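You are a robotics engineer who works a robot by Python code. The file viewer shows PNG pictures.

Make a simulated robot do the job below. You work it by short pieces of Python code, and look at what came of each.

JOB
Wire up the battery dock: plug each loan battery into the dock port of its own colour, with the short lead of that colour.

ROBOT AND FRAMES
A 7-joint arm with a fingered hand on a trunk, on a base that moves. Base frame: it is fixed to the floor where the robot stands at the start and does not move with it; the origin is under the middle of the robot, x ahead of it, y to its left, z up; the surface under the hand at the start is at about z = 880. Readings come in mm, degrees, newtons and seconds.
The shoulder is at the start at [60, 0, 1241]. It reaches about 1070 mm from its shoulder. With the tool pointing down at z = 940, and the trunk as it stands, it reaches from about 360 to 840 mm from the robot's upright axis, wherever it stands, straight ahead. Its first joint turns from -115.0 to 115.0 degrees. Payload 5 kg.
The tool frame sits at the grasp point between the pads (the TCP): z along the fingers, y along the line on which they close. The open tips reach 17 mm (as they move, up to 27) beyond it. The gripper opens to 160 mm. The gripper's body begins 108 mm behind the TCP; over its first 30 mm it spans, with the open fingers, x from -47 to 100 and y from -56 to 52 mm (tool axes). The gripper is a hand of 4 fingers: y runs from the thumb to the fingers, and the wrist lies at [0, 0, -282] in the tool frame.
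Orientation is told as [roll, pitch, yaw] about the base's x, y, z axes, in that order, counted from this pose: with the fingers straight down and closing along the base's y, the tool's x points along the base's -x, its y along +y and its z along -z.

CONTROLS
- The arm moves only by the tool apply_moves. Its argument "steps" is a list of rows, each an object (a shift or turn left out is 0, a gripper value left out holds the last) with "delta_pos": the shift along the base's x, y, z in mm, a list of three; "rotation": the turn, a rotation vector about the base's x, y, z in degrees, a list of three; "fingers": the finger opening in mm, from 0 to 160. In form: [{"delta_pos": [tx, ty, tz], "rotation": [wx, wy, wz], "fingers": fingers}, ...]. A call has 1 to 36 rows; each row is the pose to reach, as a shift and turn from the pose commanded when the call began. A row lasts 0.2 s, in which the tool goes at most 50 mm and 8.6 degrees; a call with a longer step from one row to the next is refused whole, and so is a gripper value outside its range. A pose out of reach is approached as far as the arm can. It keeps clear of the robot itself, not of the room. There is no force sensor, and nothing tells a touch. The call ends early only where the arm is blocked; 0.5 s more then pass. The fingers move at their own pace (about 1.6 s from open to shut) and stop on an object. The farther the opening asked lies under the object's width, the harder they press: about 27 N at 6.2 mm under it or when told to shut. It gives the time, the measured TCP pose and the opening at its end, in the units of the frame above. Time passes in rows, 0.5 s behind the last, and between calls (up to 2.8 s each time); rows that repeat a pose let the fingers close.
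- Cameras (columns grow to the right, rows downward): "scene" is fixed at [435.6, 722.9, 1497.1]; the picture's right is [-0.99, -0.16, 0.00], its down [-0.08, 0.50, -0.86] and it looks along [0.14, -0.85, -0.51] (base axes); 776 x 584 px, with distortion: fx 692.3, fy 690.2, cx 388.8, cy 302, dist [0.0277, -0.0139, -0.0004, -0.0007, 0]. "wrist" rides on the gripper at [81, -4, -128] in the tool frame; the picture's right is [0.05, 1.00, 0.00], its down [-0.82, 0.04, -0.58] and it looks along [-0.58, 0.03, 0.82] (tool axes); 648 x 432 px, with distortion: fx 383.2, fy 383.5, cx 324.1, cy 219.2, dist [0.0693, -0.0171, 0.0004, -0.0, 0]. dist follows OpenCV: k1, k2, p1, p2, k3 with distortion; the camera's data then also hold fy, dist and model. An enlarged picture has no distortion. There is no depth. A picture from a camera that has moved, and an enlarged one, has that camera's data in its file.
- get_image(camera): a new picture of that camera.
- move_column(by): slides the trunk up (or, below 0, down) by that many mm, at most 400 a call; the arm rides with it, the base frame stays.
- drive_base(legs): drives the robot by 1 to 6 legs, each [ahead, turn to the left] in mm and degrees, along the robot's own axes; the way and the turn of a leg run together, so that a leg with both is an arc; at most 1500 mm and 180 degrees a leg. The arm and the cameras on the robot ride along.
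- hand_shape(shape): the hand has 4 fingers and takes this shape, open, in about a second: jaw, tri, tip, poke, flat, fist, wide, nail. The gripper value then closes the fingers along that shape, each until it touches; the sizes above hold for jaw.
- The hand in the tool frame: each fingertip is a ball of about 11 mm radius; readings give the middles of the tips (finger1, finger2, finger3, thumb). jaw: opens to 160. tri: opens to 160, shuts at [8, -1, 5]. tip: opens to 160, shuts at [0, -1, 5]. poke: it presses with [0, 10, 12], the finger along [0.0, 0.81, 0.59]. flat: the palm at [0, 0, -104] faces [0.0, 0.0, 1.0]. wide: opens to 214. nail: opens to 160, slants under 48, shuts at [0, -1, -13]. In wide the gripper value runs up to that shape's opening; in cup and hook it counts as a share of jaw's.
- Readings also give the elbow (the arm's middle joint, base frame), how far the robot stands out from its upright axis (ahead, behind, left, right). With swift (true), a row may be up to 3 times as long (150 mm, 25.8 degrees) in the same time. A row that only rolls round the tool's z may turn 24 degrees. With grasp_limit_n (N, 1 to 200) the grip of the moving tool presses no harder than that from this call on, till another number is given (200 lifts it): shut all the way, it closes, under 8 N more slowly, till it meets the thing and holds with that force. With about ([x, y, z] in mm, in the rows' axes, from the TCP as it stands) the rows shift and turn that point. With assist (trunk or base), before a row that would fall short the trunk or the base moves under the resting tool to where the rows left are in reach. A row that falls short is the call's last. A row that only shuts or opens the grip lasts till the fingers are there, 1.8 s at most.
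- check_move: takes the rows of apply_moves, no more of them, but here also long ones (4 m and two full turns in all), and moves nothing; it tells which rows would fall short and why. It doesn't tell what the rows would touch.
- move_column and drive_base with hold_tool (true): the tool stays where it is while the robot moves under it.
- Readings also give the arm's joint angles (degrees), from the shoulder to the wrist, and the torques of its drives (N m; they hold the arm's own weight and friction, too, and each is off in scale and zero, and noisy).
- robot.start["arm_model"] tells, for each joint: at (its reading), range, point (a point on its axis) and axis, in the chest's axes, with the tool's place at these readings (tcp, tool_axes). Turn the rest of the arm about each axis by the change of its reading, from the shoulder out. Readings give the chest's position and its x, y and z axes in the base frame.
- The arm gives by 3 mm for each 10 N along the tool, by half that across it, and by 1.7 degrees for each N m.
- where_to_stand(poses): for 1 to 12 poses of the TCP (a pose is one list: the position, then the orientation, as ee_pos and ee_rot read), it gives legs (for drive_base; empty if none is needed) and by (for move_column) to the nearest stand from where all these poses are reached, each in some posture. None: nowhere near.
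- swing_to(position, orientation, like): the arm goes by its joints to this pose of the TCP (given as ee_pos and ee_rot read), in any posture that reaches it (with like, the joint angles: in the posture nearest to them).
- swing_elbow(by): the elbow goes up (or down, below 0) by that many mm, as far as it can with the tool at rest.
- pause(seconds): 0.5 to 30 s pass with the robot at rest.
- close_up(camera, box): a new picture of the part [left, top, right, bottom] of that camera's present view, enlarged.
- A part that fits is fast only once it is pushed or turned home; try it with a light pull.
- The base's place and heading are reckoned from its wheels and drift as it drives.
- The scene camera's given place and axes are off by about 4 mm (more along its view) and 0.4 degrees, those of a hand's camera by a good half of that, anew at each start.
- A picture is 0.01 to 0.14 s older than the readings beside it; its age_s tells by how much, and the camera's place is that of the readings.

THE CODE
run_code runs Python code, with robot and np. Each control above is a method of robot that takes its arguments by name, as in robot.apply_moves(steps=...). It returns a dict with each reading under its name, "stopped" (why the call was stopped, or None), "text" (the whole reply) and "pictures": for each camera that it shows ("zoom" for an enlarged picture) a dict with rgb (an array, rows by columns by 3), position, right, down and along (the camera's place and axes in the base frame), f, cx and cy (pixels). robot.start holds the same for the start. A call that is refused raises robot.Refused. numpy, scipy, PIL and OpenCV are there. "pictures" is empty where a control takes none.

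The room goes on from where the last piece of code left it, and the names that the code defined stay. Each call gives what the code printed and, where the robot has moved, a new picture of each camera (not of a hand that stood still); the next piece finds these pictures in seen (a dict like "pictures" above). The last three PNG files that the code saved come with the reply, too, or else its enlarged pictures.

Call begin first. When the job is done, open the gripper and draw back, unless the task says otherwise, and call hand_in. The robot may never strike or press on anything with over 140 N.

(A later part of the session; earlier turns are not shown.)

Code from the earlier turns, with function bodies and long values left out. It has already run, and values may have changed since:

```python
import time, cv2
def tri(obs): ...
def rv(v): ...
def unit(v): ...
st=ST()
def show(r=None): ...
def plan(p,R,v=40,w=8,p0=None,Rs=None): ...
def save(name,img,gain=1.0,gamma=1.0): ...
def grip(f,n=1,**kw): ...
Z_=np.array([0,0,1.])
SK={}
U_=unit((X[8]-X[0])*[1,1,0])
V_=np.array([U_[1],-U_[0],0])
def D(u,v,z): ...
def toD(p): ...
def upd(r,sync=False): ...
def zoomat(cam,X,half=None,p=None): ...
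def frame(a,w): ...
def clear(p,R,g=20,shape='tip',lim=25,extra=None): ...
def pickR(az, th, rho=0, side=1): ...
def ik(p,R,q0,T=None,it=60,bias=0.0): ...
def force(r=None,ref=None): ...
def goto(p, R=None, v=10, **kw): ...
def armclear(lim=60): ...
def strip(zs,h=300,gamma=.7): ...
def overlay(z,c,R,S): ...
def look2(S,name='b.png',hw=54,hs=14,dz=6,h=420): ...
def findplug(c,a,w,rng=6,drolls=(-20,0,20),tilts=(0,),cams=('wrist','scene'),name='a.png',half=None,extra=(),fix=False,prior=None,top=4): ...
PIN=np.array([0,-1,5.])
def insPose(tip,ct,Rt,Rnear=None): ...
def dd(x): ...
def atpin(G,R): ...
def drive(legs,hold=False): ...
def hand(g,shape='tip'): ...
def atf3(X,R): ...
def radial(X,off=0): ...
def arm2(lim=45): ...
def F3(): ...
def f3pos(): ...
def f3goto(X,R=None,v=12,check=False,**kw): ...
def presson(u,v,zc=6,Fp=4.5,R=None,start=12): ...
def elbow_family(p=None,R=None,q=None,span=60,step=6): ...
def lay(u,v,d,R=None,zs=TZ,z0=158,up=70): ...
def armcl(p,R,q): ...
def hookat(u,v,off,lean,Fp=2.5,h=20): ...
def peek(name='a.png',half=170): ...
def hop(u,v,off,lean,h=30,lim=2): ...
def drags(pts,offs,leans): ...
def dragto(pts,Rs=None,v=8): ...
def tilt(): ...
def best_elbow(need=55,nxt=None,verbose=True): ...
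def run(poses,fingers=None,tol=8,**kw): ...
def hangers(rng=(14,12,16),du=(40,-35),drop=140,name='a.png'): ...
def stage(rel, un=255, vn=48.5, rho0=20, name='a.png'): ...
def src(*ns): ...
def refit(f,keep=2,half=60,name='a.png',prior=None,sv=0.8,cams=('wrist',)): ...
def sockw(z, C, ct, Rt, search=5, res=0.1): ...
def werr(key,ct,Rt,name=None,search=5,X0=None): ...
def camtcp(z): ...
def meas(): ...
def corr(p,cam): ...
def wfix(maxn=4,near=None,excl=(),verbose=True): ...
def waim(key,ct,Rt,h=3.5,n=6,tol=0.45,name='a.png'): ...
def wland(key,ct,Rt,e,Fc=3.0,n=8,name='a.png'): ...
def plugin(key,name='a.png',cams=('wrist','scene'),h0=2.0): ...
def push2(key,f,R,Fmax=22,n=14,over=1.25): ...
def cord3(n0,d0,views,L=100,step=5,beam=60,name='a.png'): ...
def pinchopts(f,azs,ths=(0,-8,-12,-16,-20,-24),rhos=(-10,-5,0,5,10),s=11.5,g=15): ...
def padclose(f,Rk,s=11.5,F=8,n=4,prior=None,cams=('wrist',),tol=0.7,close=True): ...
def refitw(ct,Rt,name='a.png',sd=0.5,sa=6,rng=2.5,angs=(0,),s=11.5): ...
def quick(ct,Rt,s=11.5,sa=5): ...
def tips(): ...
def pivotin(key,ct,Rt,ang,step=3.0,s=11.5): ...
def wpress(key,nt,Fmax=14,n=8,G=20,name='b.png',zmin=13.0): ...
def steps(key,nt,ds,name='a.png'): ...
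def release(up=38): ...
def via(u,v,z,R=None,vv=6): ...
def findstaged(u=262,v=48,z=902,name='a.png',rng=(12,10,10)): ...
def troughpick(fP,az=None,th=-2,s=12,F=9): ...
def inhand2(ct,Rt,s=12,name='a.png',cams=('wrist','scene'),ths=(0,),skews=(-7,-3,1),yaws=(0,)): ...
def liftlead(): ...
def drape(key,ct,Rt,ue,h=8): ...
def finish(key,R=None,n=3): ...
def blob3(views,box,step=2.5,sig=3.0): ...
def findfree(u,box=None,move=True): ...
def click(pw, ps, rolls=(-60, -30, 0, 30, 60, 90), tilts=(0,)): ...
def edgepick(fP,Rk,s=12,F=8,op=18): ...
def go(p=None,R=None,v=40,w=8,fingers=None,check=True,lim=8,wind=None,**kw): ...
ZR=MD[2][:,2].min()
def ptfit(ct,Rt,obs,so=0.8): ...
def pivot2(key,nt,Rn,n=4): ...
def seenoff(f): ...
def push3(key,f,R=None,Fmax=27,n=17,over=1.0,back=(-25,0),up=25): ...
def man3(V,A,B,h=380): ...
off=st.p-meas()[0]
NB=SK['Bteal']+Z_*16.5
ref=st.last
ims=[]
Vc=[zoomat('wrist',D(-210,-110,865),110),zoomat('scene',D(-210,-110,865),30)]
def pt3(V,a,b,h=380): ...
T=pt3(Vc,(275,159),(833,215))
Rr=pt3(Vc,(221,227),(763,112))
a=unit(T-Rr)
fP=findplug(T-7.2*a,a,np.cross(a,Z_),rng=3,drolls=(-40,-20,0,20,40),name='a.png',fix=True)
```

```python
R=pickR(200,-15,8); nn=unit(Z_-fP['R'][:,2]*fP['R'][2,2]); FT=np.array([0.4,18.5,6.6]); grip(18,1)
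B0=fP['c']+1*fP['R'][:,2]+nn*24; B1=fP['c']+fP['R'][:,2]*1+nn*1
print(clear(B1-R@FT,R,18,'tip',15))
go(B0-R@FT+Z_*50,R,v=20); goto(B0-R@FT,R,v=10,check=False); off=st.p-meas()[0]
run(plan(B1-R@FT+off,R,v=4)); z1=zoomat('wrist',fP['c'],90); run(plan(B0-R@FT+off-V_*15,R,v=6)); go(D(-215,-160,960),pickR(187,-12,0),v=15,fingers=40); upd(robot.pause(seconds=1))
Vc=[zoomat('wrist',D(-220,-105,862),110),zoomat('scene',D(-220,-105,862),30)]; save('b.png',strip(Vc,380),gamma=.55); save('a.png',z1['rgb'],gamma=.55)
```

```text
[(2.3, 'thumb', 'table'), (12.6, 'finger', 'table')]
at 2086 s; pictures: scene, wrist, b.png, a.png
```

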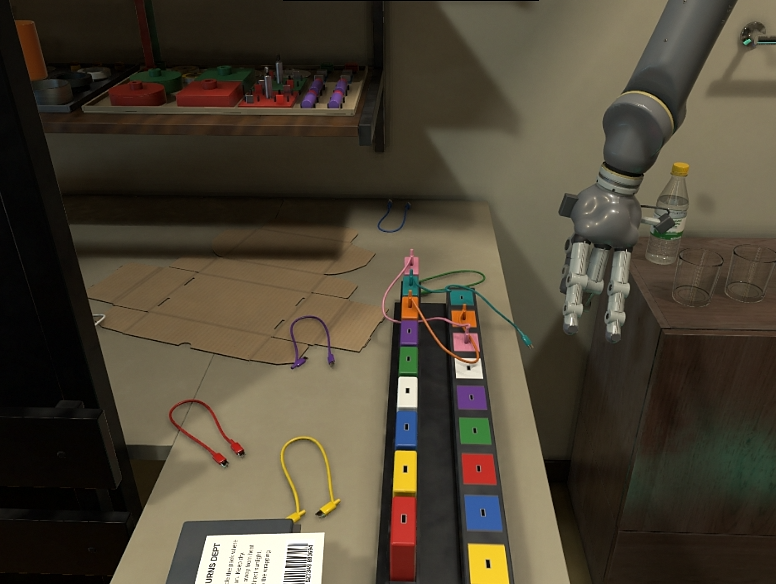

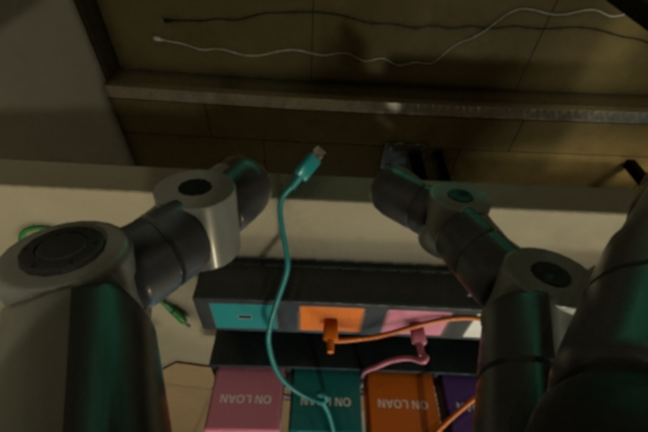

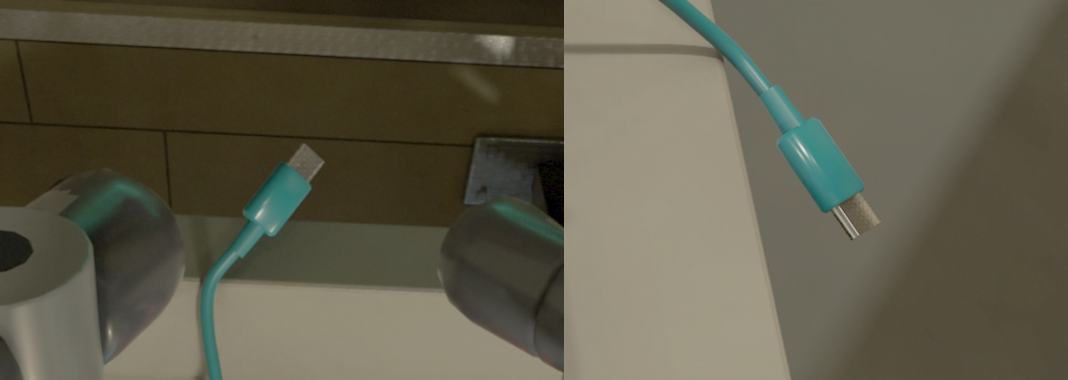

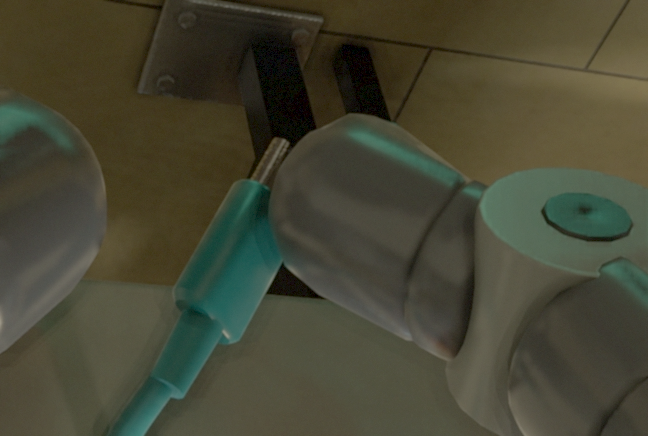

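```python
st.keep=None; fP=findplug(fP['c'],fP['R'][:,2],fP['R'][:,0],rng=4,drolls=(-10,0,10),name=None,fix=True); st.keep=st.V[:2]
def search_pinch(f,s=11.5,g=16,ps=range(-90,91,10),ths=range(-10,61,10),skews=(-10,0,10),need=0.5):
    out=[]; a=f['R'][:,2]; G=f['c']-s*a
    for ph in ps:
        y0=rv(a*ph)@f['R'][:,0]
        for sg in (1,-1):
            for sk in skews:
                y=unit(sg*y0+a*np.tan(np.radians(sk)))
                for th in ths:
                    z=rv(-y*th)@unit(a-y*(a@y)); R=np.array([np.cross(y,z),y,z]).T
                    if z[2]>-0.6: continue
                    c=clear(atpin(G,R),R,g,'tip',12); m=c[0][0] if c else 12
                    if m>need: out.append((abs(th)+0.5*abs(sk)+0.6*min(abs(ph),90-abs(ph))-2*min(m,4),m,ph,sg,sk,th,R))
    out.sort(key=lambda o:o[0])
    for o in out[:10]: print(np.round(o[:6],1),'y',dd(o[6][:,1]),'z',dd(o[6][:,2]))
    return out
opts=search_pinch(fP,need=-0.5)
```

```text
plug c [-215.95 -110.24  861.84] a [ 0.57 -0.56 -0.6 ] w [0.75 0.65 0.11] score 0.77 offs [ 0.19  0.07 -0.09]
[ 51.6   1.2 -40.    1.    0.   30. ] y [0.79 0.17 0.59] z [ 0.61 -0.08 -0.79]
[ 55.6   1.7 -50.    1.  -10.   30. ] y [0.63 0.13 0.77] z [ 0.78 -0.06 -0.63]
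[ 56.   4. -50.   1.   0.  40.] y [0.74 0.03 0.67] z [ 0.67  0.11 -0.74]
[ 57.2   0.9 -40.    1.   10.   30. ] y [0.88 0.07 0.48] z [ 0.48 -0.09 -0.87]
[ 58.6  -0.3 -60.    1.    0.   40. ] y [ 0.66 -0.12  0.74] z [ 0.75  0.1  -0.66]
[ 59.   0. -40.   1. -10.  30.] y [0.68 0.27 0.69] z [ 0.72 -0.04 -0.69]
[ 60.8   1.6 -40.    1.    0.   40. ] y [0.79 0.17 0.59] z [ 0.58  0.1  -0.81]
[ 62.    3.5 -40.    1.   10.   40. ] y [0.88 0.07 0.48] z [ 0.47  0.08 -0.88]
[ 63.2   2.9 -50.    1.  -10.   40. ] y [0.63 0.13 0.77] z [ 0.76  0.12 -0.64]
[ 63.4  -0.2 -30.    1.   10.   40. ] y [0.9  0.21 0.38] z [ 0.38  0.03 -0.93]
at 2086 s; pictures: 4152_zoom.png, 4153_zoom.png, 4154_zoom.png
```

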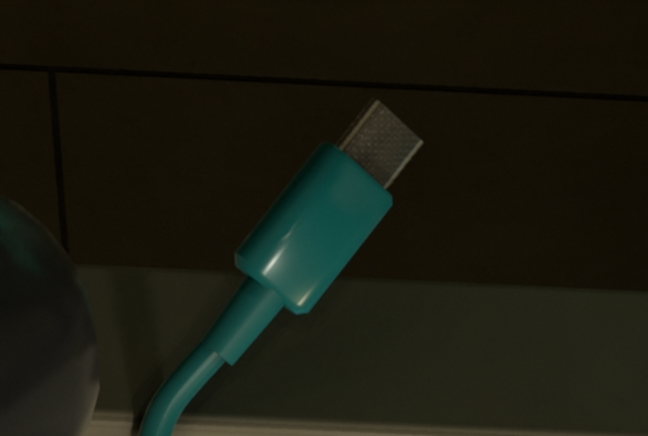

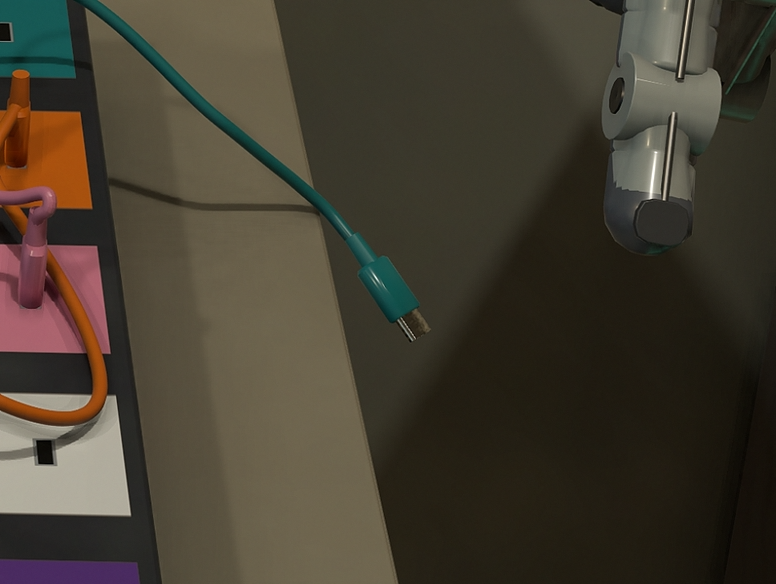

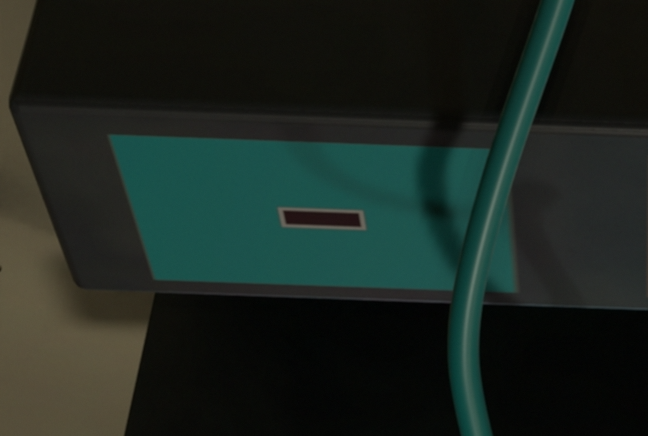

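```python
def mkR(f,ph,sg,sk,th):
    a=f['R'][:,2]; y=unit(sg*rv(a*ph)@f['R'][:,0]+a*np.tan(np.radians(sk))); z=rv(-y*th)@unit(a-y*(a@y)); return np.array([np.cross(y,z),y,z]).T
Rk=mkR(fP,-45,1,4,32); G=fP['c']-11.5*fP['R'][:,2]; p=atpin(G,Rk); print(dd(Rk[:,1]),dd(Rk[:,2]),clear(p,Rk,16,'tip',12))
qB=np.array([-28.5,68.6,-83.1,104.3,42.6,93.6,163.5]); qA=np.array(st.last['joint angles'])
for q in (qA,qB):
    qq,e=ik(p,Rk,q,it=200); R2=pickR(277,-30,3); q2,e2=ik(atpin(SK['Pteal']+Z_*20,R2),R2,qq,it=200); print(np.round(qq),round(e,1),np.round(q2),round(e2,1))
print([j['range'] for j in robot.start['arm_model']['joints']] if 'joints' in robot.start['arm_model'] else robot.start['arm_model'])
```

```text
[0.8  0.06 0.59] [ 0.59 -0.04 -0.8 ] [(1.5, 'thumb', 'table'), (3.8, 'finger', 'table')]
[  63.   75.   26.   79.  -28.   72. -155.] 0.0 [  94.   69.   66.   95.  -78.   54. -170.] 1.1
[ 13.  86. -50.  79.  38. 108. 148.] 0.0 [ 22.  74. -33.  63.  20.  99.  82.] 0.0
{'at': [-2.33, -4.17, -20.34, 120.48, -22.56, 74.75, -128.12], 'range': [[-112.0, 112.0], [-18.0, 155.0], [-147.0, 147.0], [2.0, 147.0], [-164.0, 164.0], [-164.0, 164.0], [-172.0, 172.0]], 'point': [[60.0, 0.0, -99.9], [60.0, 0.0, 0.1], [51.5, -0.4, 115.8], [69.3, -13.4, 388.6], [193.4, -53.1, 367.7], [421.7, -123.9, 248.2], [421.7, -124.0, 178.2]], 'axis': [[0.0, 0.0, -1.0], [-0.0406, 0.9992, 0.0], [-0.0727, -0.003, 0.9973], [0.3083, 0.9509, 0.0253], [0.8543, -0.2651, -0.447], [0.5349, 0.6808, -0.5004], [0.0002, -0.0005, -1.0]], 'slides': [False, False, False, False, False, False, False], 'tcp': [421.8, -124.1, -33.5], 'tool_axes': [[-1.0, 0.0004, -0.0002], [0.0004, 1.0, -0.0005], [0.0002, -0.0005, -1.0]]}
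at 2086 s; pictures: none, as the robot has not moved
```

```python
def rewind(azs,P=None):
    P=D(-170,-60,1150) if P is None else P; go(D(*toD(st.p)[:2],max(st.p[2],1120)),v=25); go(P,pickR(azs[0],0,0),v=25)
    for az in azs[1:]: go(P,pickR(az,0,0),v=25)
    print(st.last['joint angles'],toD(np.array(st.last['elbow'])))
rewind([187,97,7,277,200])
go(p-Rk[:,2]*60-V_*50+Z_*70,Rk,v=20,fingers=17); go(p-Rk[:,2]*25-V_*35,Rk,v=15); show(); armclear()
f=refit(fP,name='a.png',cams=('wrist','scene'))
```

```text
[-26.3, 38.0, -65.2, 113.6, 24.0, 65.9, 173.1] [ 137.14 -228.74 1621.7 ]
t 2105.1 pos [339.2, -269.1, 890.1] rot [36.3, 3.8, 5.7] gap 17.7 stop None
  q [20.8, 77.8, -41.4, 83.0, 30.6, 98.0, 150.9] elbow [320.2, -141.2, 1378.6] base [-92.8, 10.5, 1.0] chest [-92.3, 9.7, 1327.4] out [523.0, 302.0, 345.0, 514.0]
clear [(42.9, 'thumb', 'table'), (45.7, 'finger', 'table')] elbow [-109.99 -146.23 1378.6 ]
refit c [-215.99 -110.37  861.92] as seen now [-216.66 -110.06  861.11] a [ 0.58 -0.56 -0.6 ] w [0.71 0.7  0.02] score 0.63
at 2105 s; pictures: scene, wrist, a.png
```

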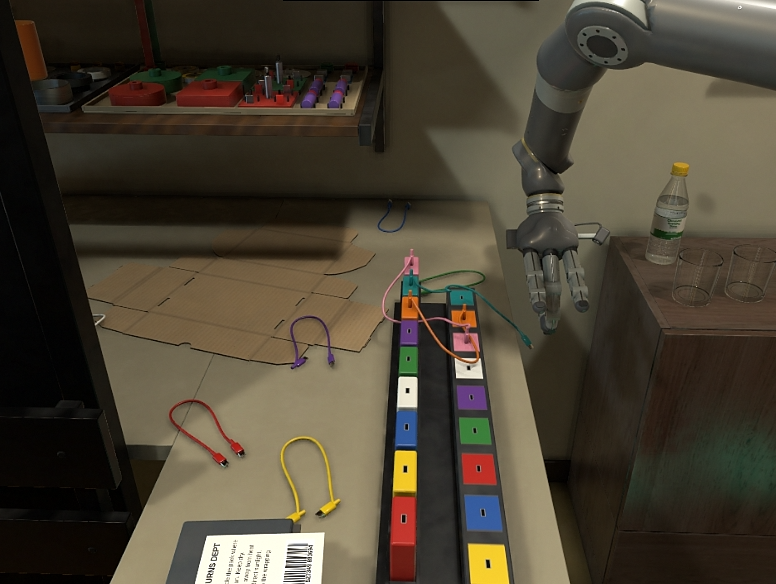

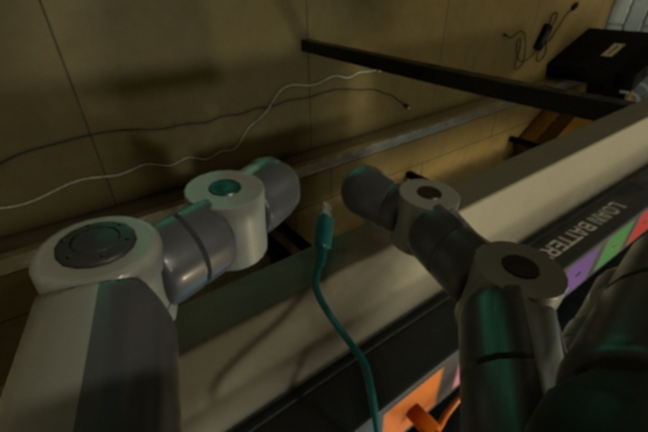

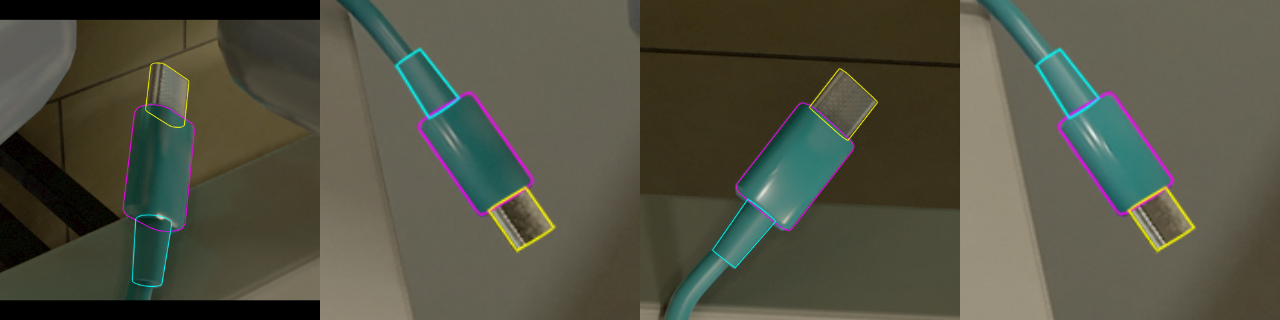

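```python
st.keep=st.V[:3]
G=f['c']+f['offs'][0]-12*f['R'][:,2]; goto(atpin(G,Rk)-V_*10-Rk[:,2]*4,Rk,v=8,check=False); f=refit(f,name=None)
ct,Rt=padclose(f,Rk,s=12,F=9); z=zoomat('wrist',G,60); st.keep=None
run(plan(st.p-V_*6+Z_*14,st.R,v=5)); z2=zoomat('wrist',meas()[0],60); save('b.png',strip([st.zpre,z,z2],270),gamma=.6); print(ct,Rt,st.last['finger_gap'])
```

```text
refit c [-216.09 -110.43  862.03] as seen now [-217.42 -110.26  861.35] a [ 0.57 -0.56 -0.6 ] w [ 0.69  0.72 -0.01] score 0.71
  pinch error (tool) [-8.63 -1.56  3.66]
refit c [-216.08 -110.48  862.07] as seen now [-217.35 -110.64  861.13] a [ 0.57 -0.56 -0.6 ] w [ 0.69  0.72 -0.01] score 0.71
  pinch error (tool) [-0.    0.19 -0.46]
gap 1.9 [[30.2, 122.0, -12.1], [0.2, 7.3, 6.1], [-29.2, 121.6, -11.5], [0.4, -13.8, 3.2]]
[ 6.41 -0.73 14.64] [[-0.7  -0.47  0.53]
 [ 0.59 -0.8   0.08]
 [ 0.39  0.37  0.84]] 0.1
at 2113 s; pictures: scene, wrist, b.png
```

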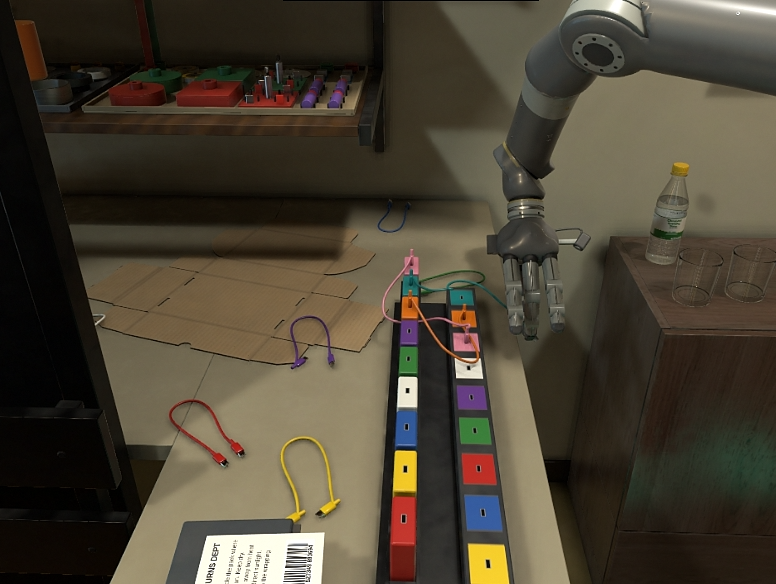

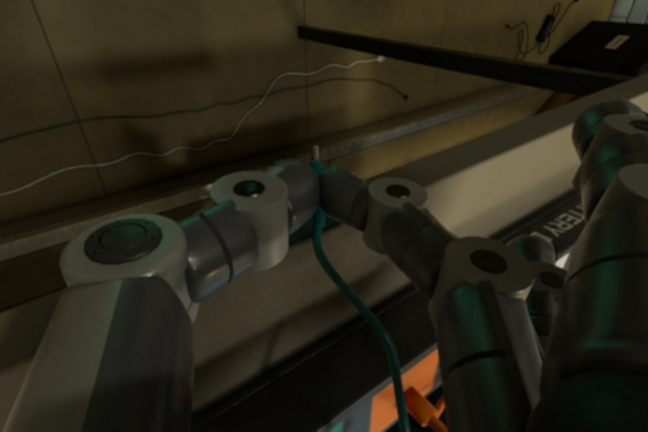

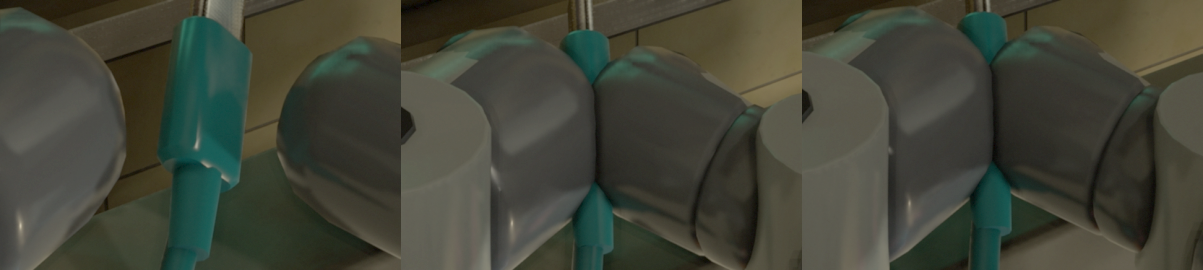

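```python
R2=pickR(262,-28,5)
go(D(-228,-118,905),v=6,check=False); go(D(-235,-112,915),R2,v=6,w=4,lim=3); show(); print(st.last['fingertips'])
z=zoomat('wrist',meas()[0]+meas()[1]@[4,0,6],70); zs=zoomat('scene',meas()[0]-Z_*6,20); save('a.png',strip([z,zs],432),gamma=.55)
```

```text
t 2121.7 pos [366.2, -258.1, 912.7] rot [5.2, -27.9, 79.5] gap 0.1 stop None
  q [27.6, 62.8, -24.7, 93.4, 29.5, 72.2, 88.3] elbow [281.2, -165.1, 1473.5] base [-92.8, 10.5, 1.0] chest [-92.8, 9.1, 1327.9] out [526.0, 302.0, 345.0, 473.0]
[[29.9, 99.1, 3.4], [0.2, 6.8, 5.8], [-30.2, 95.2, 4.9], [-0.1, -11.8, 2.8]]
at 2124 s; pictures: scene, wrist, a.png
```

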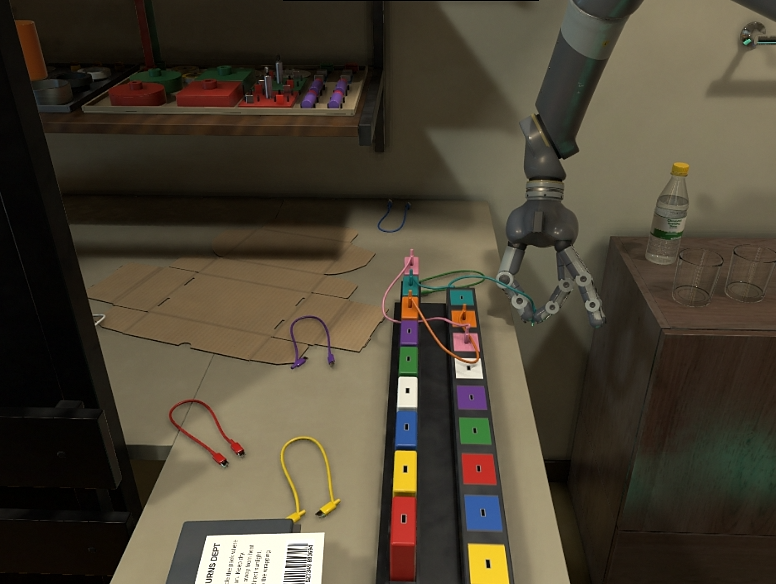

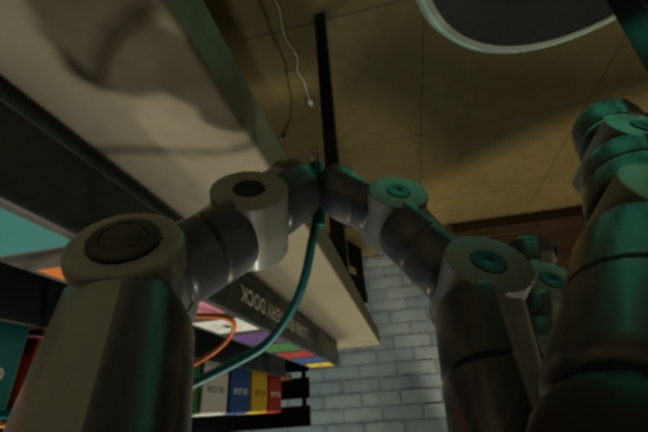

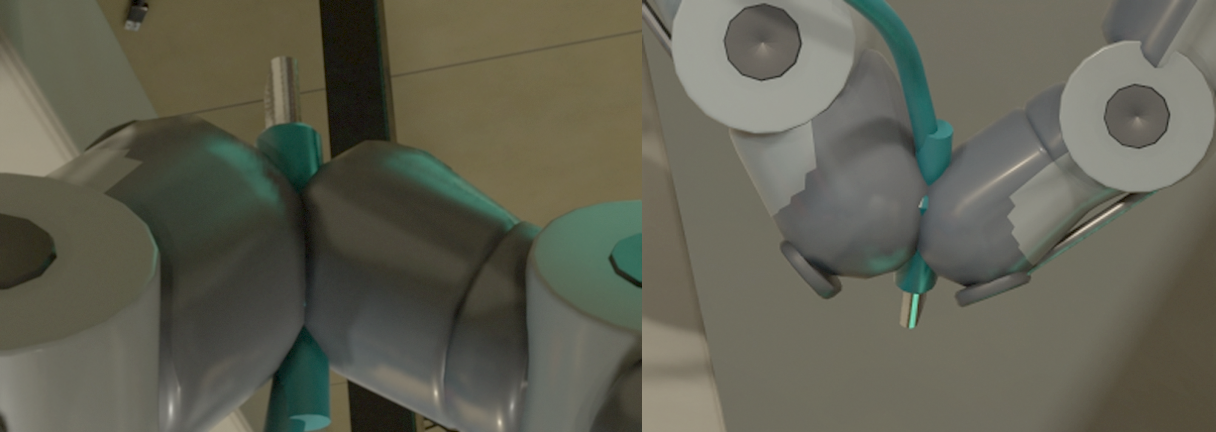

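```python
def flatfit(z,zs,wt,wr,wf,stp,sr,th=30,h=432):
    k=zs['rgb'].shape[0]/h; kw=z['rgb'].shape[0]/h; x0=int(z['rgb'].shape[1]/kw)
    a=unit([np.sin(np.radians(th)),-0.07,np.cos(np.radians(th))]); Rt0=frame(a,[1,0.03,0]); ct0=np.array([0,-1.5,4.5])+12*a
    obs=[(z,[3.9,0,7.0],np.array(wt)*kw),(z,[0,0,ZR],np.array(wr)*kw),(z,[5.2,0,-0.2],np.array(wf)*kw),(zs,[0,0,ZR],(np.array(sr)-[x0,0])*k),(zs,[-3.9,0,7.0],(np.array(stp)-[x0,0])*k)]
    ct,Rt=ptfit(ct0,Rt0,obs); print('pads in plug frame',Rt.T@(np.array([0,-2,4.5])-ct)); return ct,Rt
ct,Rt=flatfit(z,zs,(283,57),(308,421),(287,124),(908,328),(938,127))
```

```text
in hand [ 6.7  -3.28 13.04] theta 34.3 skew -6.0 w [ 0.83  0.04 -0.56] res [-0.03  0.19 -0.11 -0.12  0.2  -0.07  0.02  0.09 -0.08 -0.13] [-1.79  0.6  -0.63]
pads in plug frame [ -0.72   0.18 -10.9 ]
at 2124 s; pictures: none, as the robot has not moved
```

```python
key='Pteal'
tipt=ct+7.2*Rt[:,2]; Rb=frame(unit(Rt[:,2]+[0,0.07,0]),Rt[:,0]); cb=tipt-7.2*Rb[:,2]
pI,RI=insPose(SK[key]+Z_*4,cb,Rb,pickR(277,-30,0)); print(dd(RI[:,1]),dd(RI[:,2]),clear(pI-Z_*5,RI,3,'tip',20))
go(D(-262,-85,965),RI,v=8,w=4,lim=3); go(pI+Z_*22-V_*8,RI,v=8,lim=1); 
e,s,X=werr(key,cb,Rb,'b.png'); print(dd(e),s,dd(X-SK[key])); armclear()
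```

```text
[-0.04 -1.    0.03] [ 0.56 -0.05 -0.83] [(4.2, 'thumb', 'bats'), (5.1, 'thumb', 'dock'), (6.0, 'finger', 'dock')]
[  2.17 -13.43  25.28] 2.727666139602661 [-0.9  1.3  0. ]
clear [(28.1, 'thumb', 'bats'), (31.4, 'thumb', 'dock'), (32.2, 'finger', 'dock'), (34.3, 'thumb', 'plBpink'), (51.4, 'thumb', 'plPorange')] elbow [-148.52 -178.41 1424.  ]
at 2134 s; pictures: scene, wrist, b.png
```

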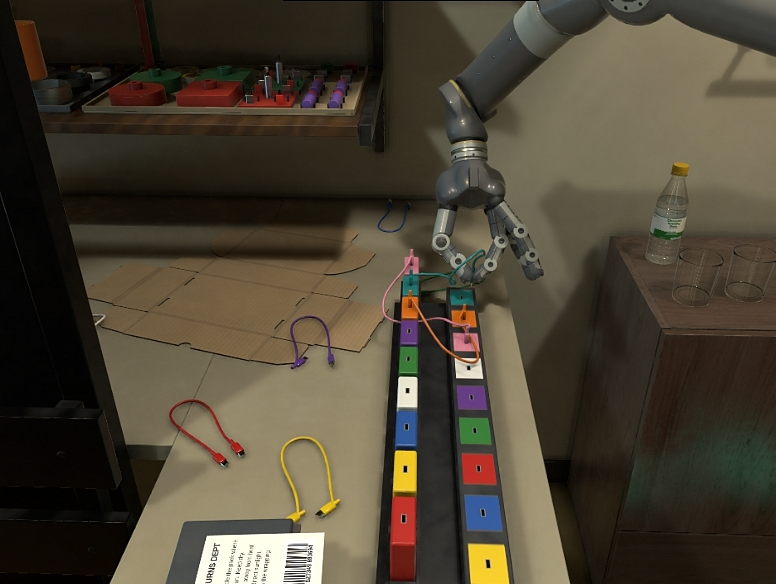

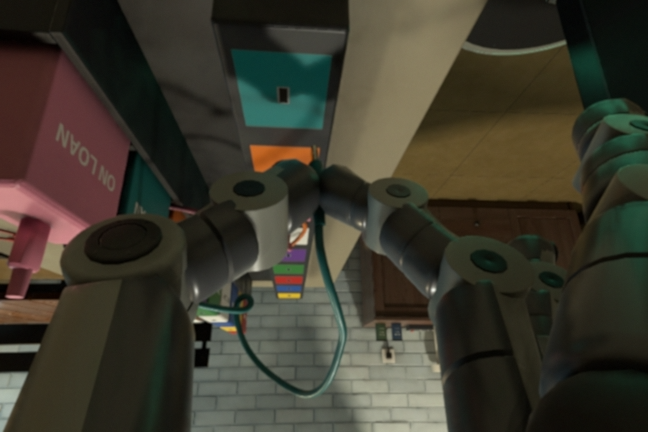

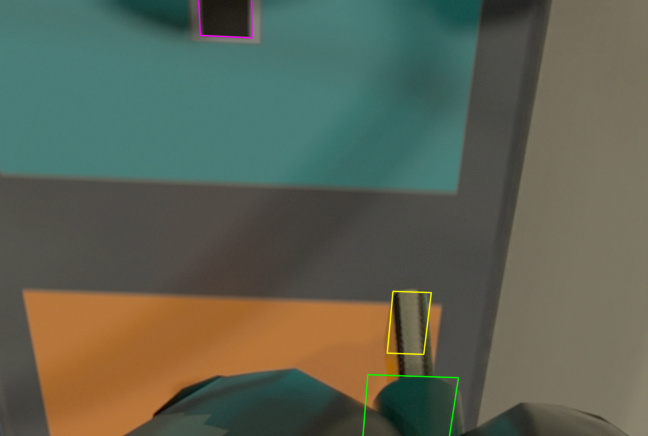

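```python
goto(pI+Z_*6,RI,v=6,check=False); e=waim(key,cb,Rb,h=3.0,tol=0.6,name=None); zs=look2(SK[key],dz=4,hs=12,hw=54)
o=overlay(zs[1],meas()[0]+meas()[1]@cb,meas()[1]@Rb,SK[key])['rgb']; save('a.png',np.hstack([st.ov[:430,150:500],cv2.resize(o,(571,430))]))
```

```text
aim [ 0.07 -0.67  5.63] 3.7
  aim [1.7  0.46 0.38] 2.6
  aim [-0.61  0.11  0.6 ] 2.7
  aim [-0.64  0.2   0.51] 2.6
  aim [ 2.65 -0.84 -2.05] 2.2
  aim [-0.62  0.27  0.13] 2.6
  aim [-0.04 -0.43  0.96] 2.5
at 2138 s; pictures: scene, wrist, b.png, a.png
```

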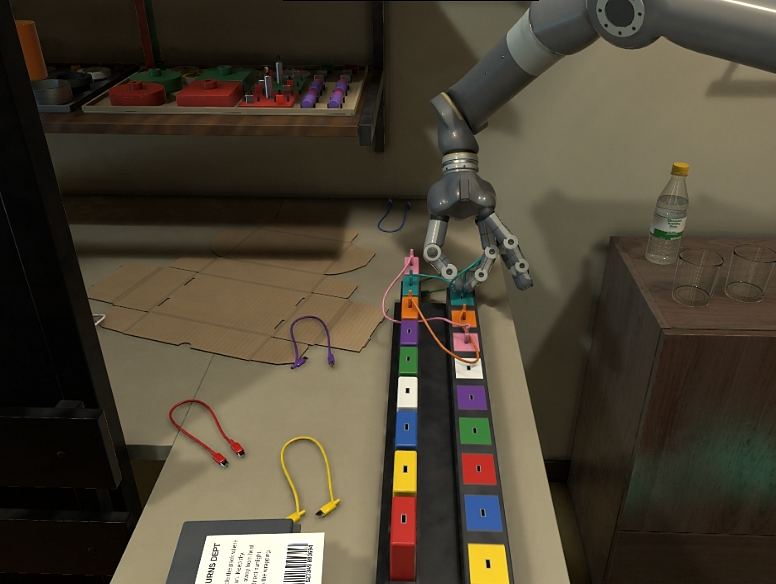

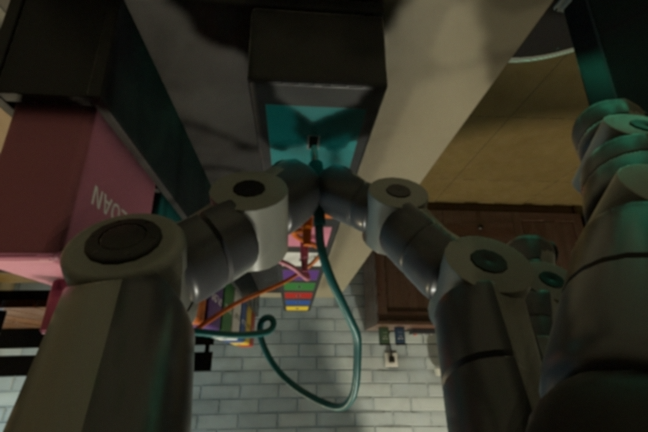

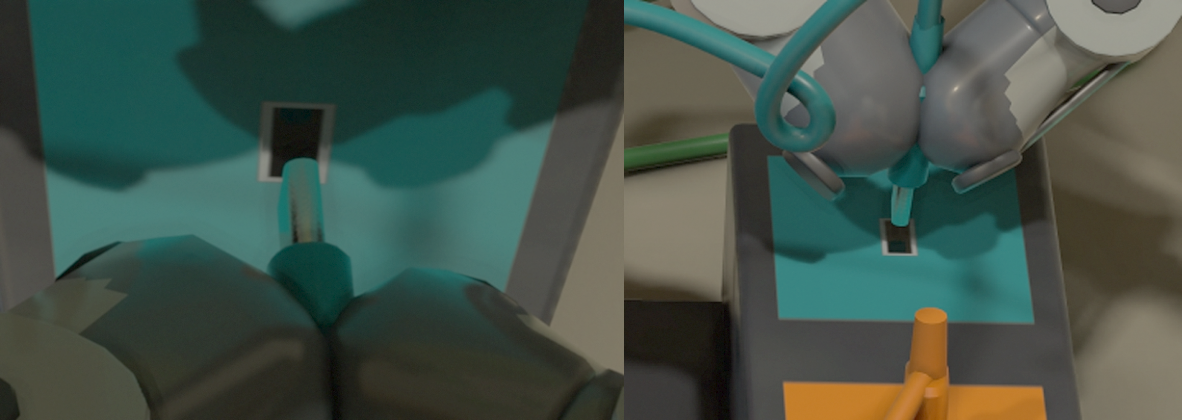

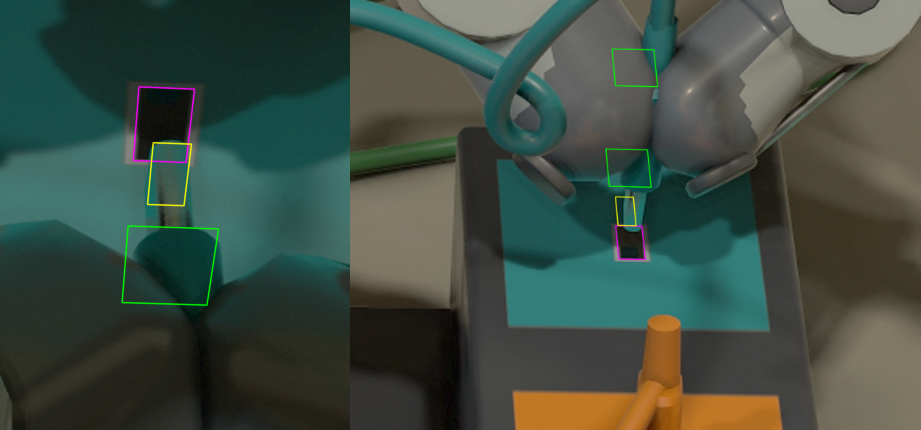

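```python
st.ref=st.last; run([(st.p+U_*0.5-Z_*1.5,st.R)],tol=12)
for i in range(6):
    run([(st.p-Z_*1.2,st.R)],tol=12); F=force(ref=st.ref); e,s,X=werr(key,cb,Rb,search=2.5,X0=st.X); print(dd(e).round(1),dd(F).round(1))
    if F[2]>2.5 and e[2]<1: break
zs=look2(SK[key],dz=4,hs=10,hw=54)
```

```text
[ 0.1 -0.1  0.9] [-0.2 -0.2 -0.4]
[ 0.5 -0.2 -0.1] [ 0.5 -0.6  1.1]
[ 0.2 -0.2 -1. ] [ 1.  -1.   3.2]
at 2141 s; pictures: scene, wrist, b.png
```

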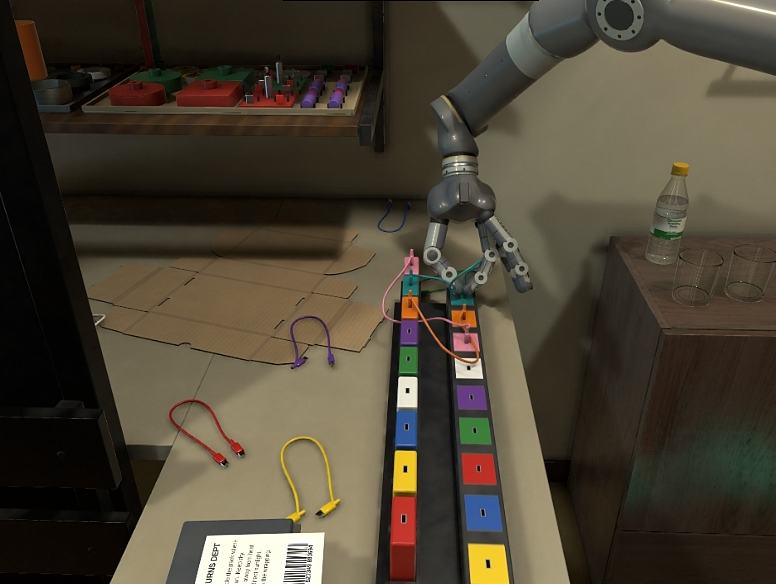

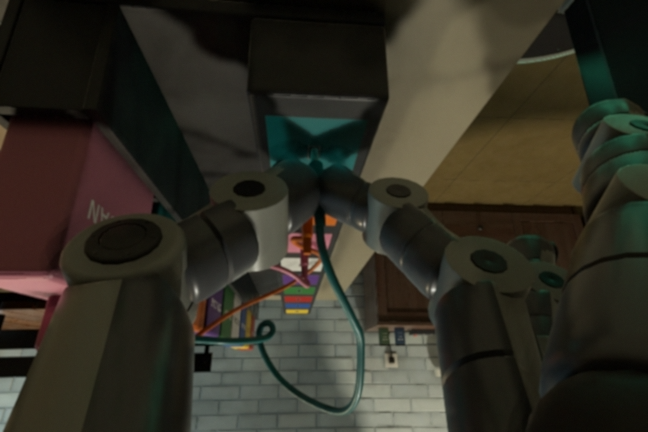

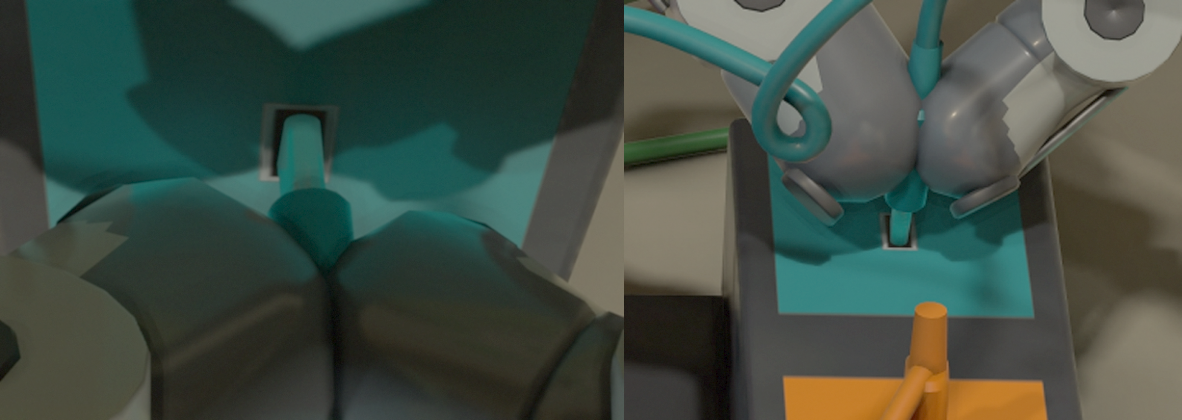

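```python
nt=ct-10.9*Rt[:,2]; run([(st.p+V_*0.7,st.R)],tol=12)
wpress(key,nt,Fmax=7,n=3,G=12,name=None)
pivot2(key,nt,pickR(279,-18,2),n=5); zs=look2(SK[key],dz=6,hs=10,hw=54,name='a.png')
```

```text
press pinch-S [-1.9  0.  16.9] F [ 0.9 -1.6  3.2] 0.1
  press pinch-S [-2.4  0.5 16.2] F [ 0.6 -1.5  5.7] 0.1
  press pinch-S [-2.2  0.6 15.4] F [ 1.1 -2.   7.2] 0.1
pivot by [ -0.26 -16.34   0.  ]
   [-3.3 -0.  13.4] [ 2.  -0.9  4.2]
   [-1.6  0.2 14.4] [0.6 1.5 3.7]
   [-1.8  0.3 14.1] [3.4 0.8 7.2]
   [-1.8  0.4 14.2] [3.9 0.5 5.8]
   [-0.5  1.  14.9] [2.9 1.2 5.8]
at 2149 s; pictures: scene, wrist, a.png
```

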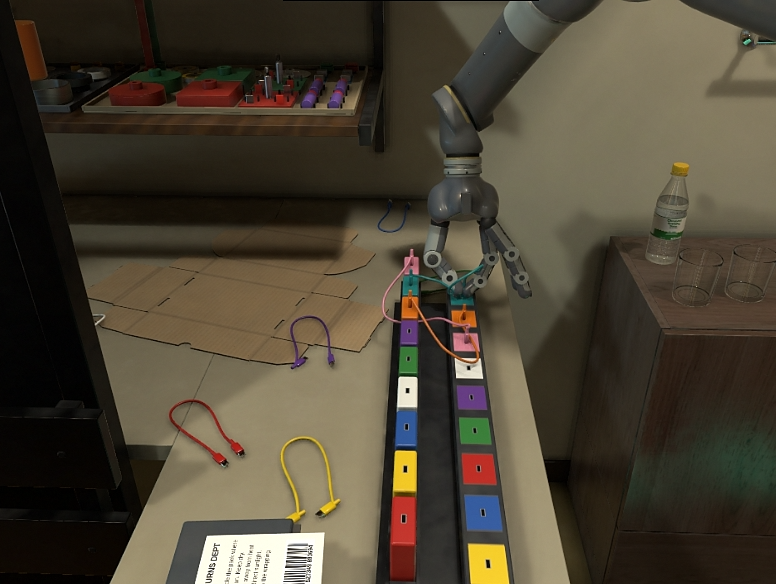

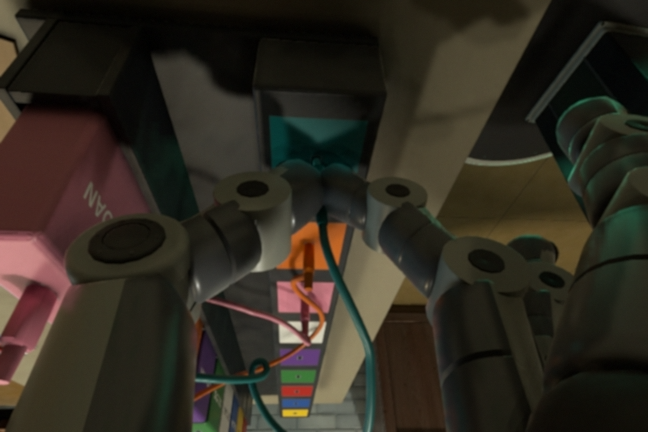

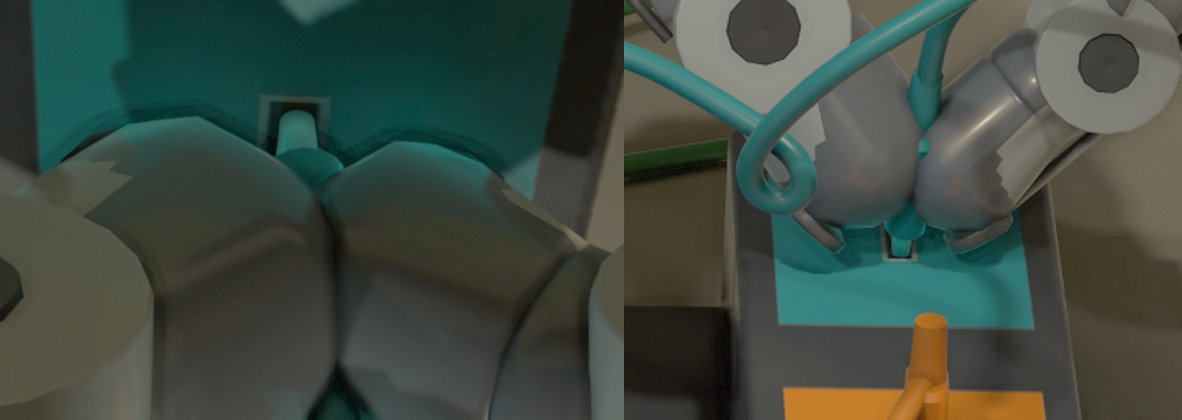

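```python
run([(st.p+V_*0.8,st.R)],tol=12)
pivot2(key,nt,pickR(279,-4,3.5),n=4); st.ref=st.last
wpress(key,nt,Fmax=9,n=6,G=20,zmin=11,name=None); print(tips()); zs=look2(SK[key],dz=6,hs=10,hw=54,name='a.png')
```

```text
pivot by [  1.2  -14.28   0.  ]
   [-1.   1.7 14.8] [ 4.5 -0.1  8.9]
   [-1.   1.4 14.2] [5.4 1.  9.5]
   [-1.2  1.3 14. ] [5.3 0.8 8.8]
   [-1.7  1.5 13.3] [7.6 0.2 9.6]
  press pinch-S [-2.6  1.7 13.1] F [-0.4  0.2  0.8] 0.1
  press pinch-S [-2.4  1.4 12.8] F [-2.5  1.5  1.7] 0.1
  press pinch-S [-2.4  1.6 12.7] F [-1.2 -1.3  5.5] 0.1
  press pinch-S [-2.5  1.7 12.6] F [-0.7 -0.5  8.4] 0.1
  press pinch-S [-2.8  2.1 12.9] F [-1.3 -0.2  8.5] 0.1
  press pinch-S [-1.9  1.8 12.6] F [-1.3  1.9 10.5] 0.1
[[-296.3  -94.1  937.2]
 [-265.4   -7.3  932.4]
 [-237.8  -94.7  941.7]
 [-264.8    8.7  935.6]]
at 2173 s; pictures: scene, wrist, a.png
```

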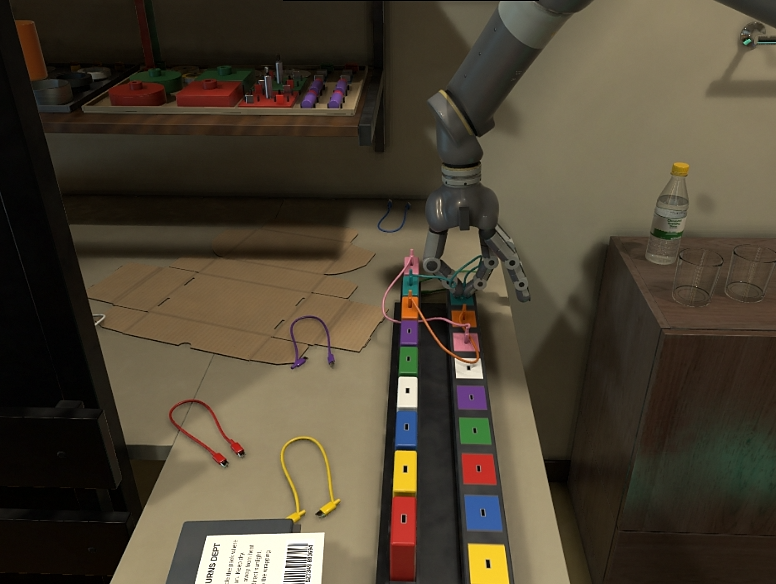

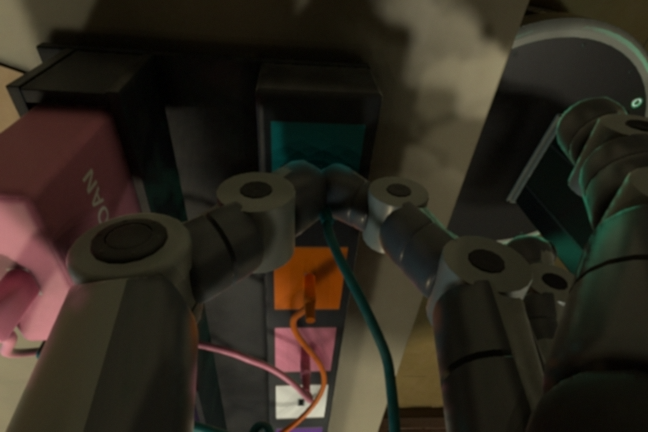

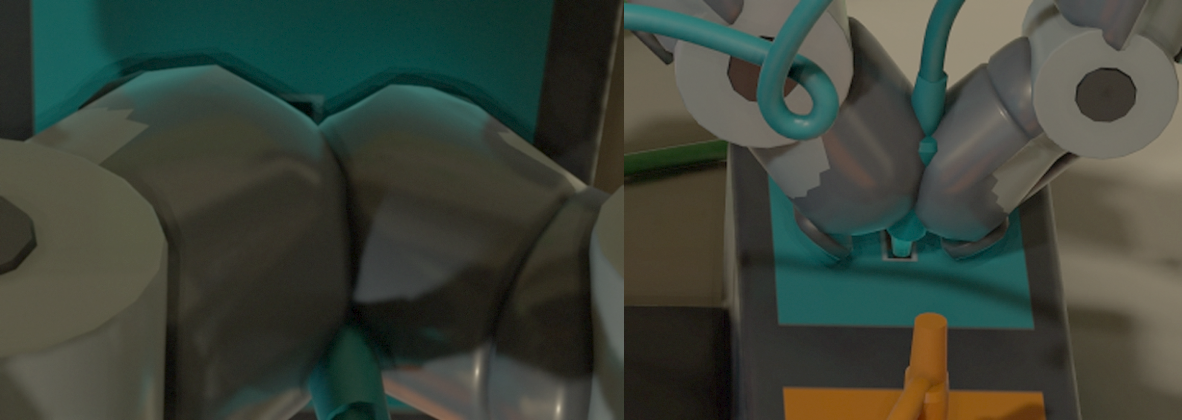

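```python
release(14); run(plan(st.p-U_*35+Z_*15,st.R,v=8)); run(plan(st.p+Z_*25,st.R,v=10)); f=plugin(key)
```

```text
cmd-meas [-1.48  3.41 -5.31]
Pteal showing 3.7 lean u,v [ 2.6 -7.6] rear [ 0.92 -3.04 20.05] score 0.66
at 2182 s; pictures: scene, wrist, a.png
```

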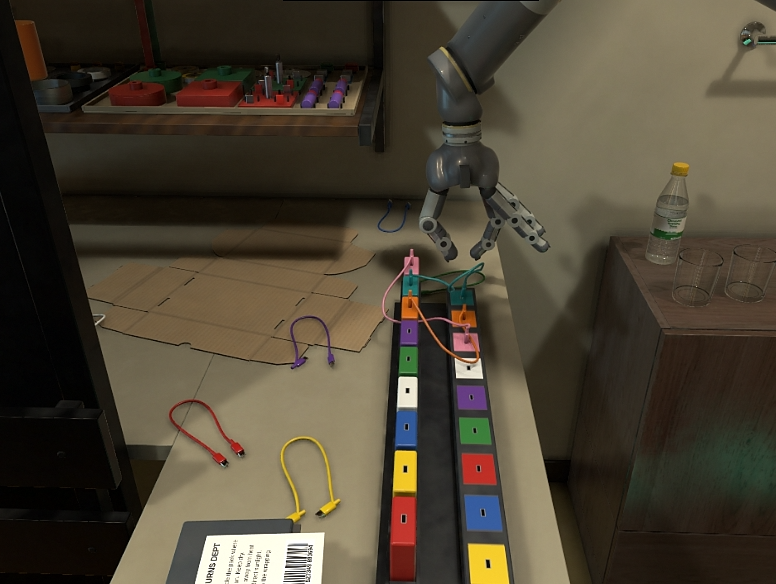

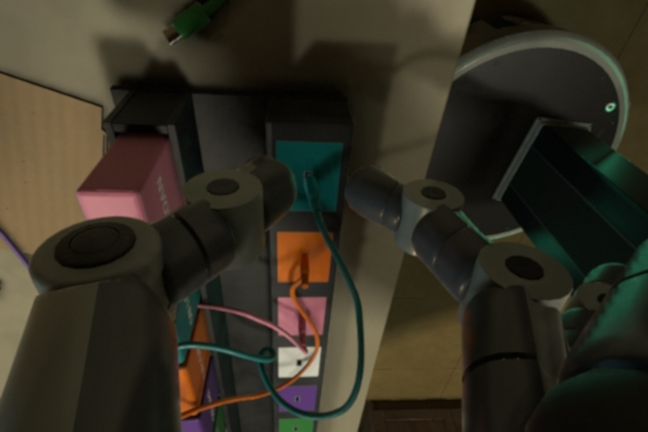

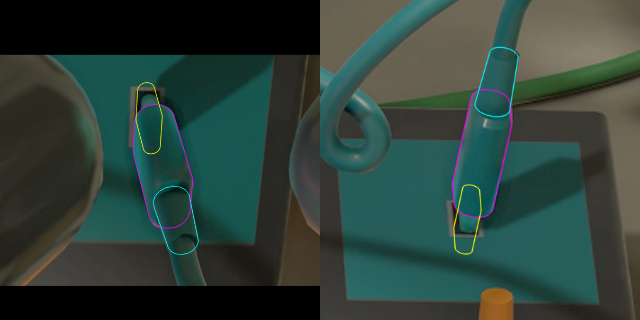

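```python
def push4(key,f,R,s=14.5,Fmax=21,n=14,G=26):
    S=SK[key]; Gp=f['c']-s*f['R'][:,2]; p=atpin(Gp,R); lat=np.r_[-f['R'][:2,2]*(s+5),0]
    grip(16,1); goto(p+Z_*22+R[:,0]*22,R,v=12,check=False); goto(p+Z_*3+R[:,0]*3,R,v=8,check=False)
    for i in range(3):
        o,sc=seenoff(f); e=p+(o if sc>0.25 else 0)-meas()[0]
        if np.linalg.norm(e)<1.0: break
        run(plan(st.p+e*0.8,R,v=6),tol=12)
    print('  centre',dd(e).round(1),dd(o).round(1),'%.2f'%sc)
    r=grip(0,2,grasp_limit_n=G); ref=st.last; off=meas()[0]-st.p; log=[r['finger_gap']]
    for i in range(n):
        d=-1.4*Z_ if i>1 else -0.8*Z_-lat*0.55
        run([(st.p+d,st.R)],tol=16); F=dd(force(ref=ref)); log.append((round(float((meas()[0]+meas()[1]@PIN-S)[2]),1),round(float(F[2])),round(float(F[0])),round(float(F[1]))))
        if F[2]>Fmax: break
    print('  ',log)
    run([(st.p+Z_*(meas()[0]-off-st.p)[2]-Z_*0.5,st.R)],tol=20); grip(18,2); run(plan(st.p+Z_*14,st.R,v=8),tol=20)
    run(plan(st.p+R[:,0]*35+Z_*15,st.R,v=8)); run(plan(st.p+Z_*25,st.R,v=10))
push4(key,f,pickR(277,-3,2)); f=plugin(key)
```

```text
centre [-0.7  0.6 -0.3] [-0.5  1.9 -0.4] 0.69
   [0.0, (18.4, 2, 1, -3), (17.6, 5, 1, -4), (17.0, 8, 2, -4), (16.8, 8, 1, -3), (16.5, 11, 2, -4), (16.7, 15, 3, -4), (14.1, 12, 2, -4), (13.2, 11, 2, -2), (13.1, 17, 2, -3), (13.6, 21, 3, -3), (13.1, 23, 3, -4)]
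Pteal showing -0.1 lean u,v [-1.4 -3.4] rear [-0.81 -1.25 16.4 ] score 0.65
at 2198 s; pictures: scene, wrist, a.png
```

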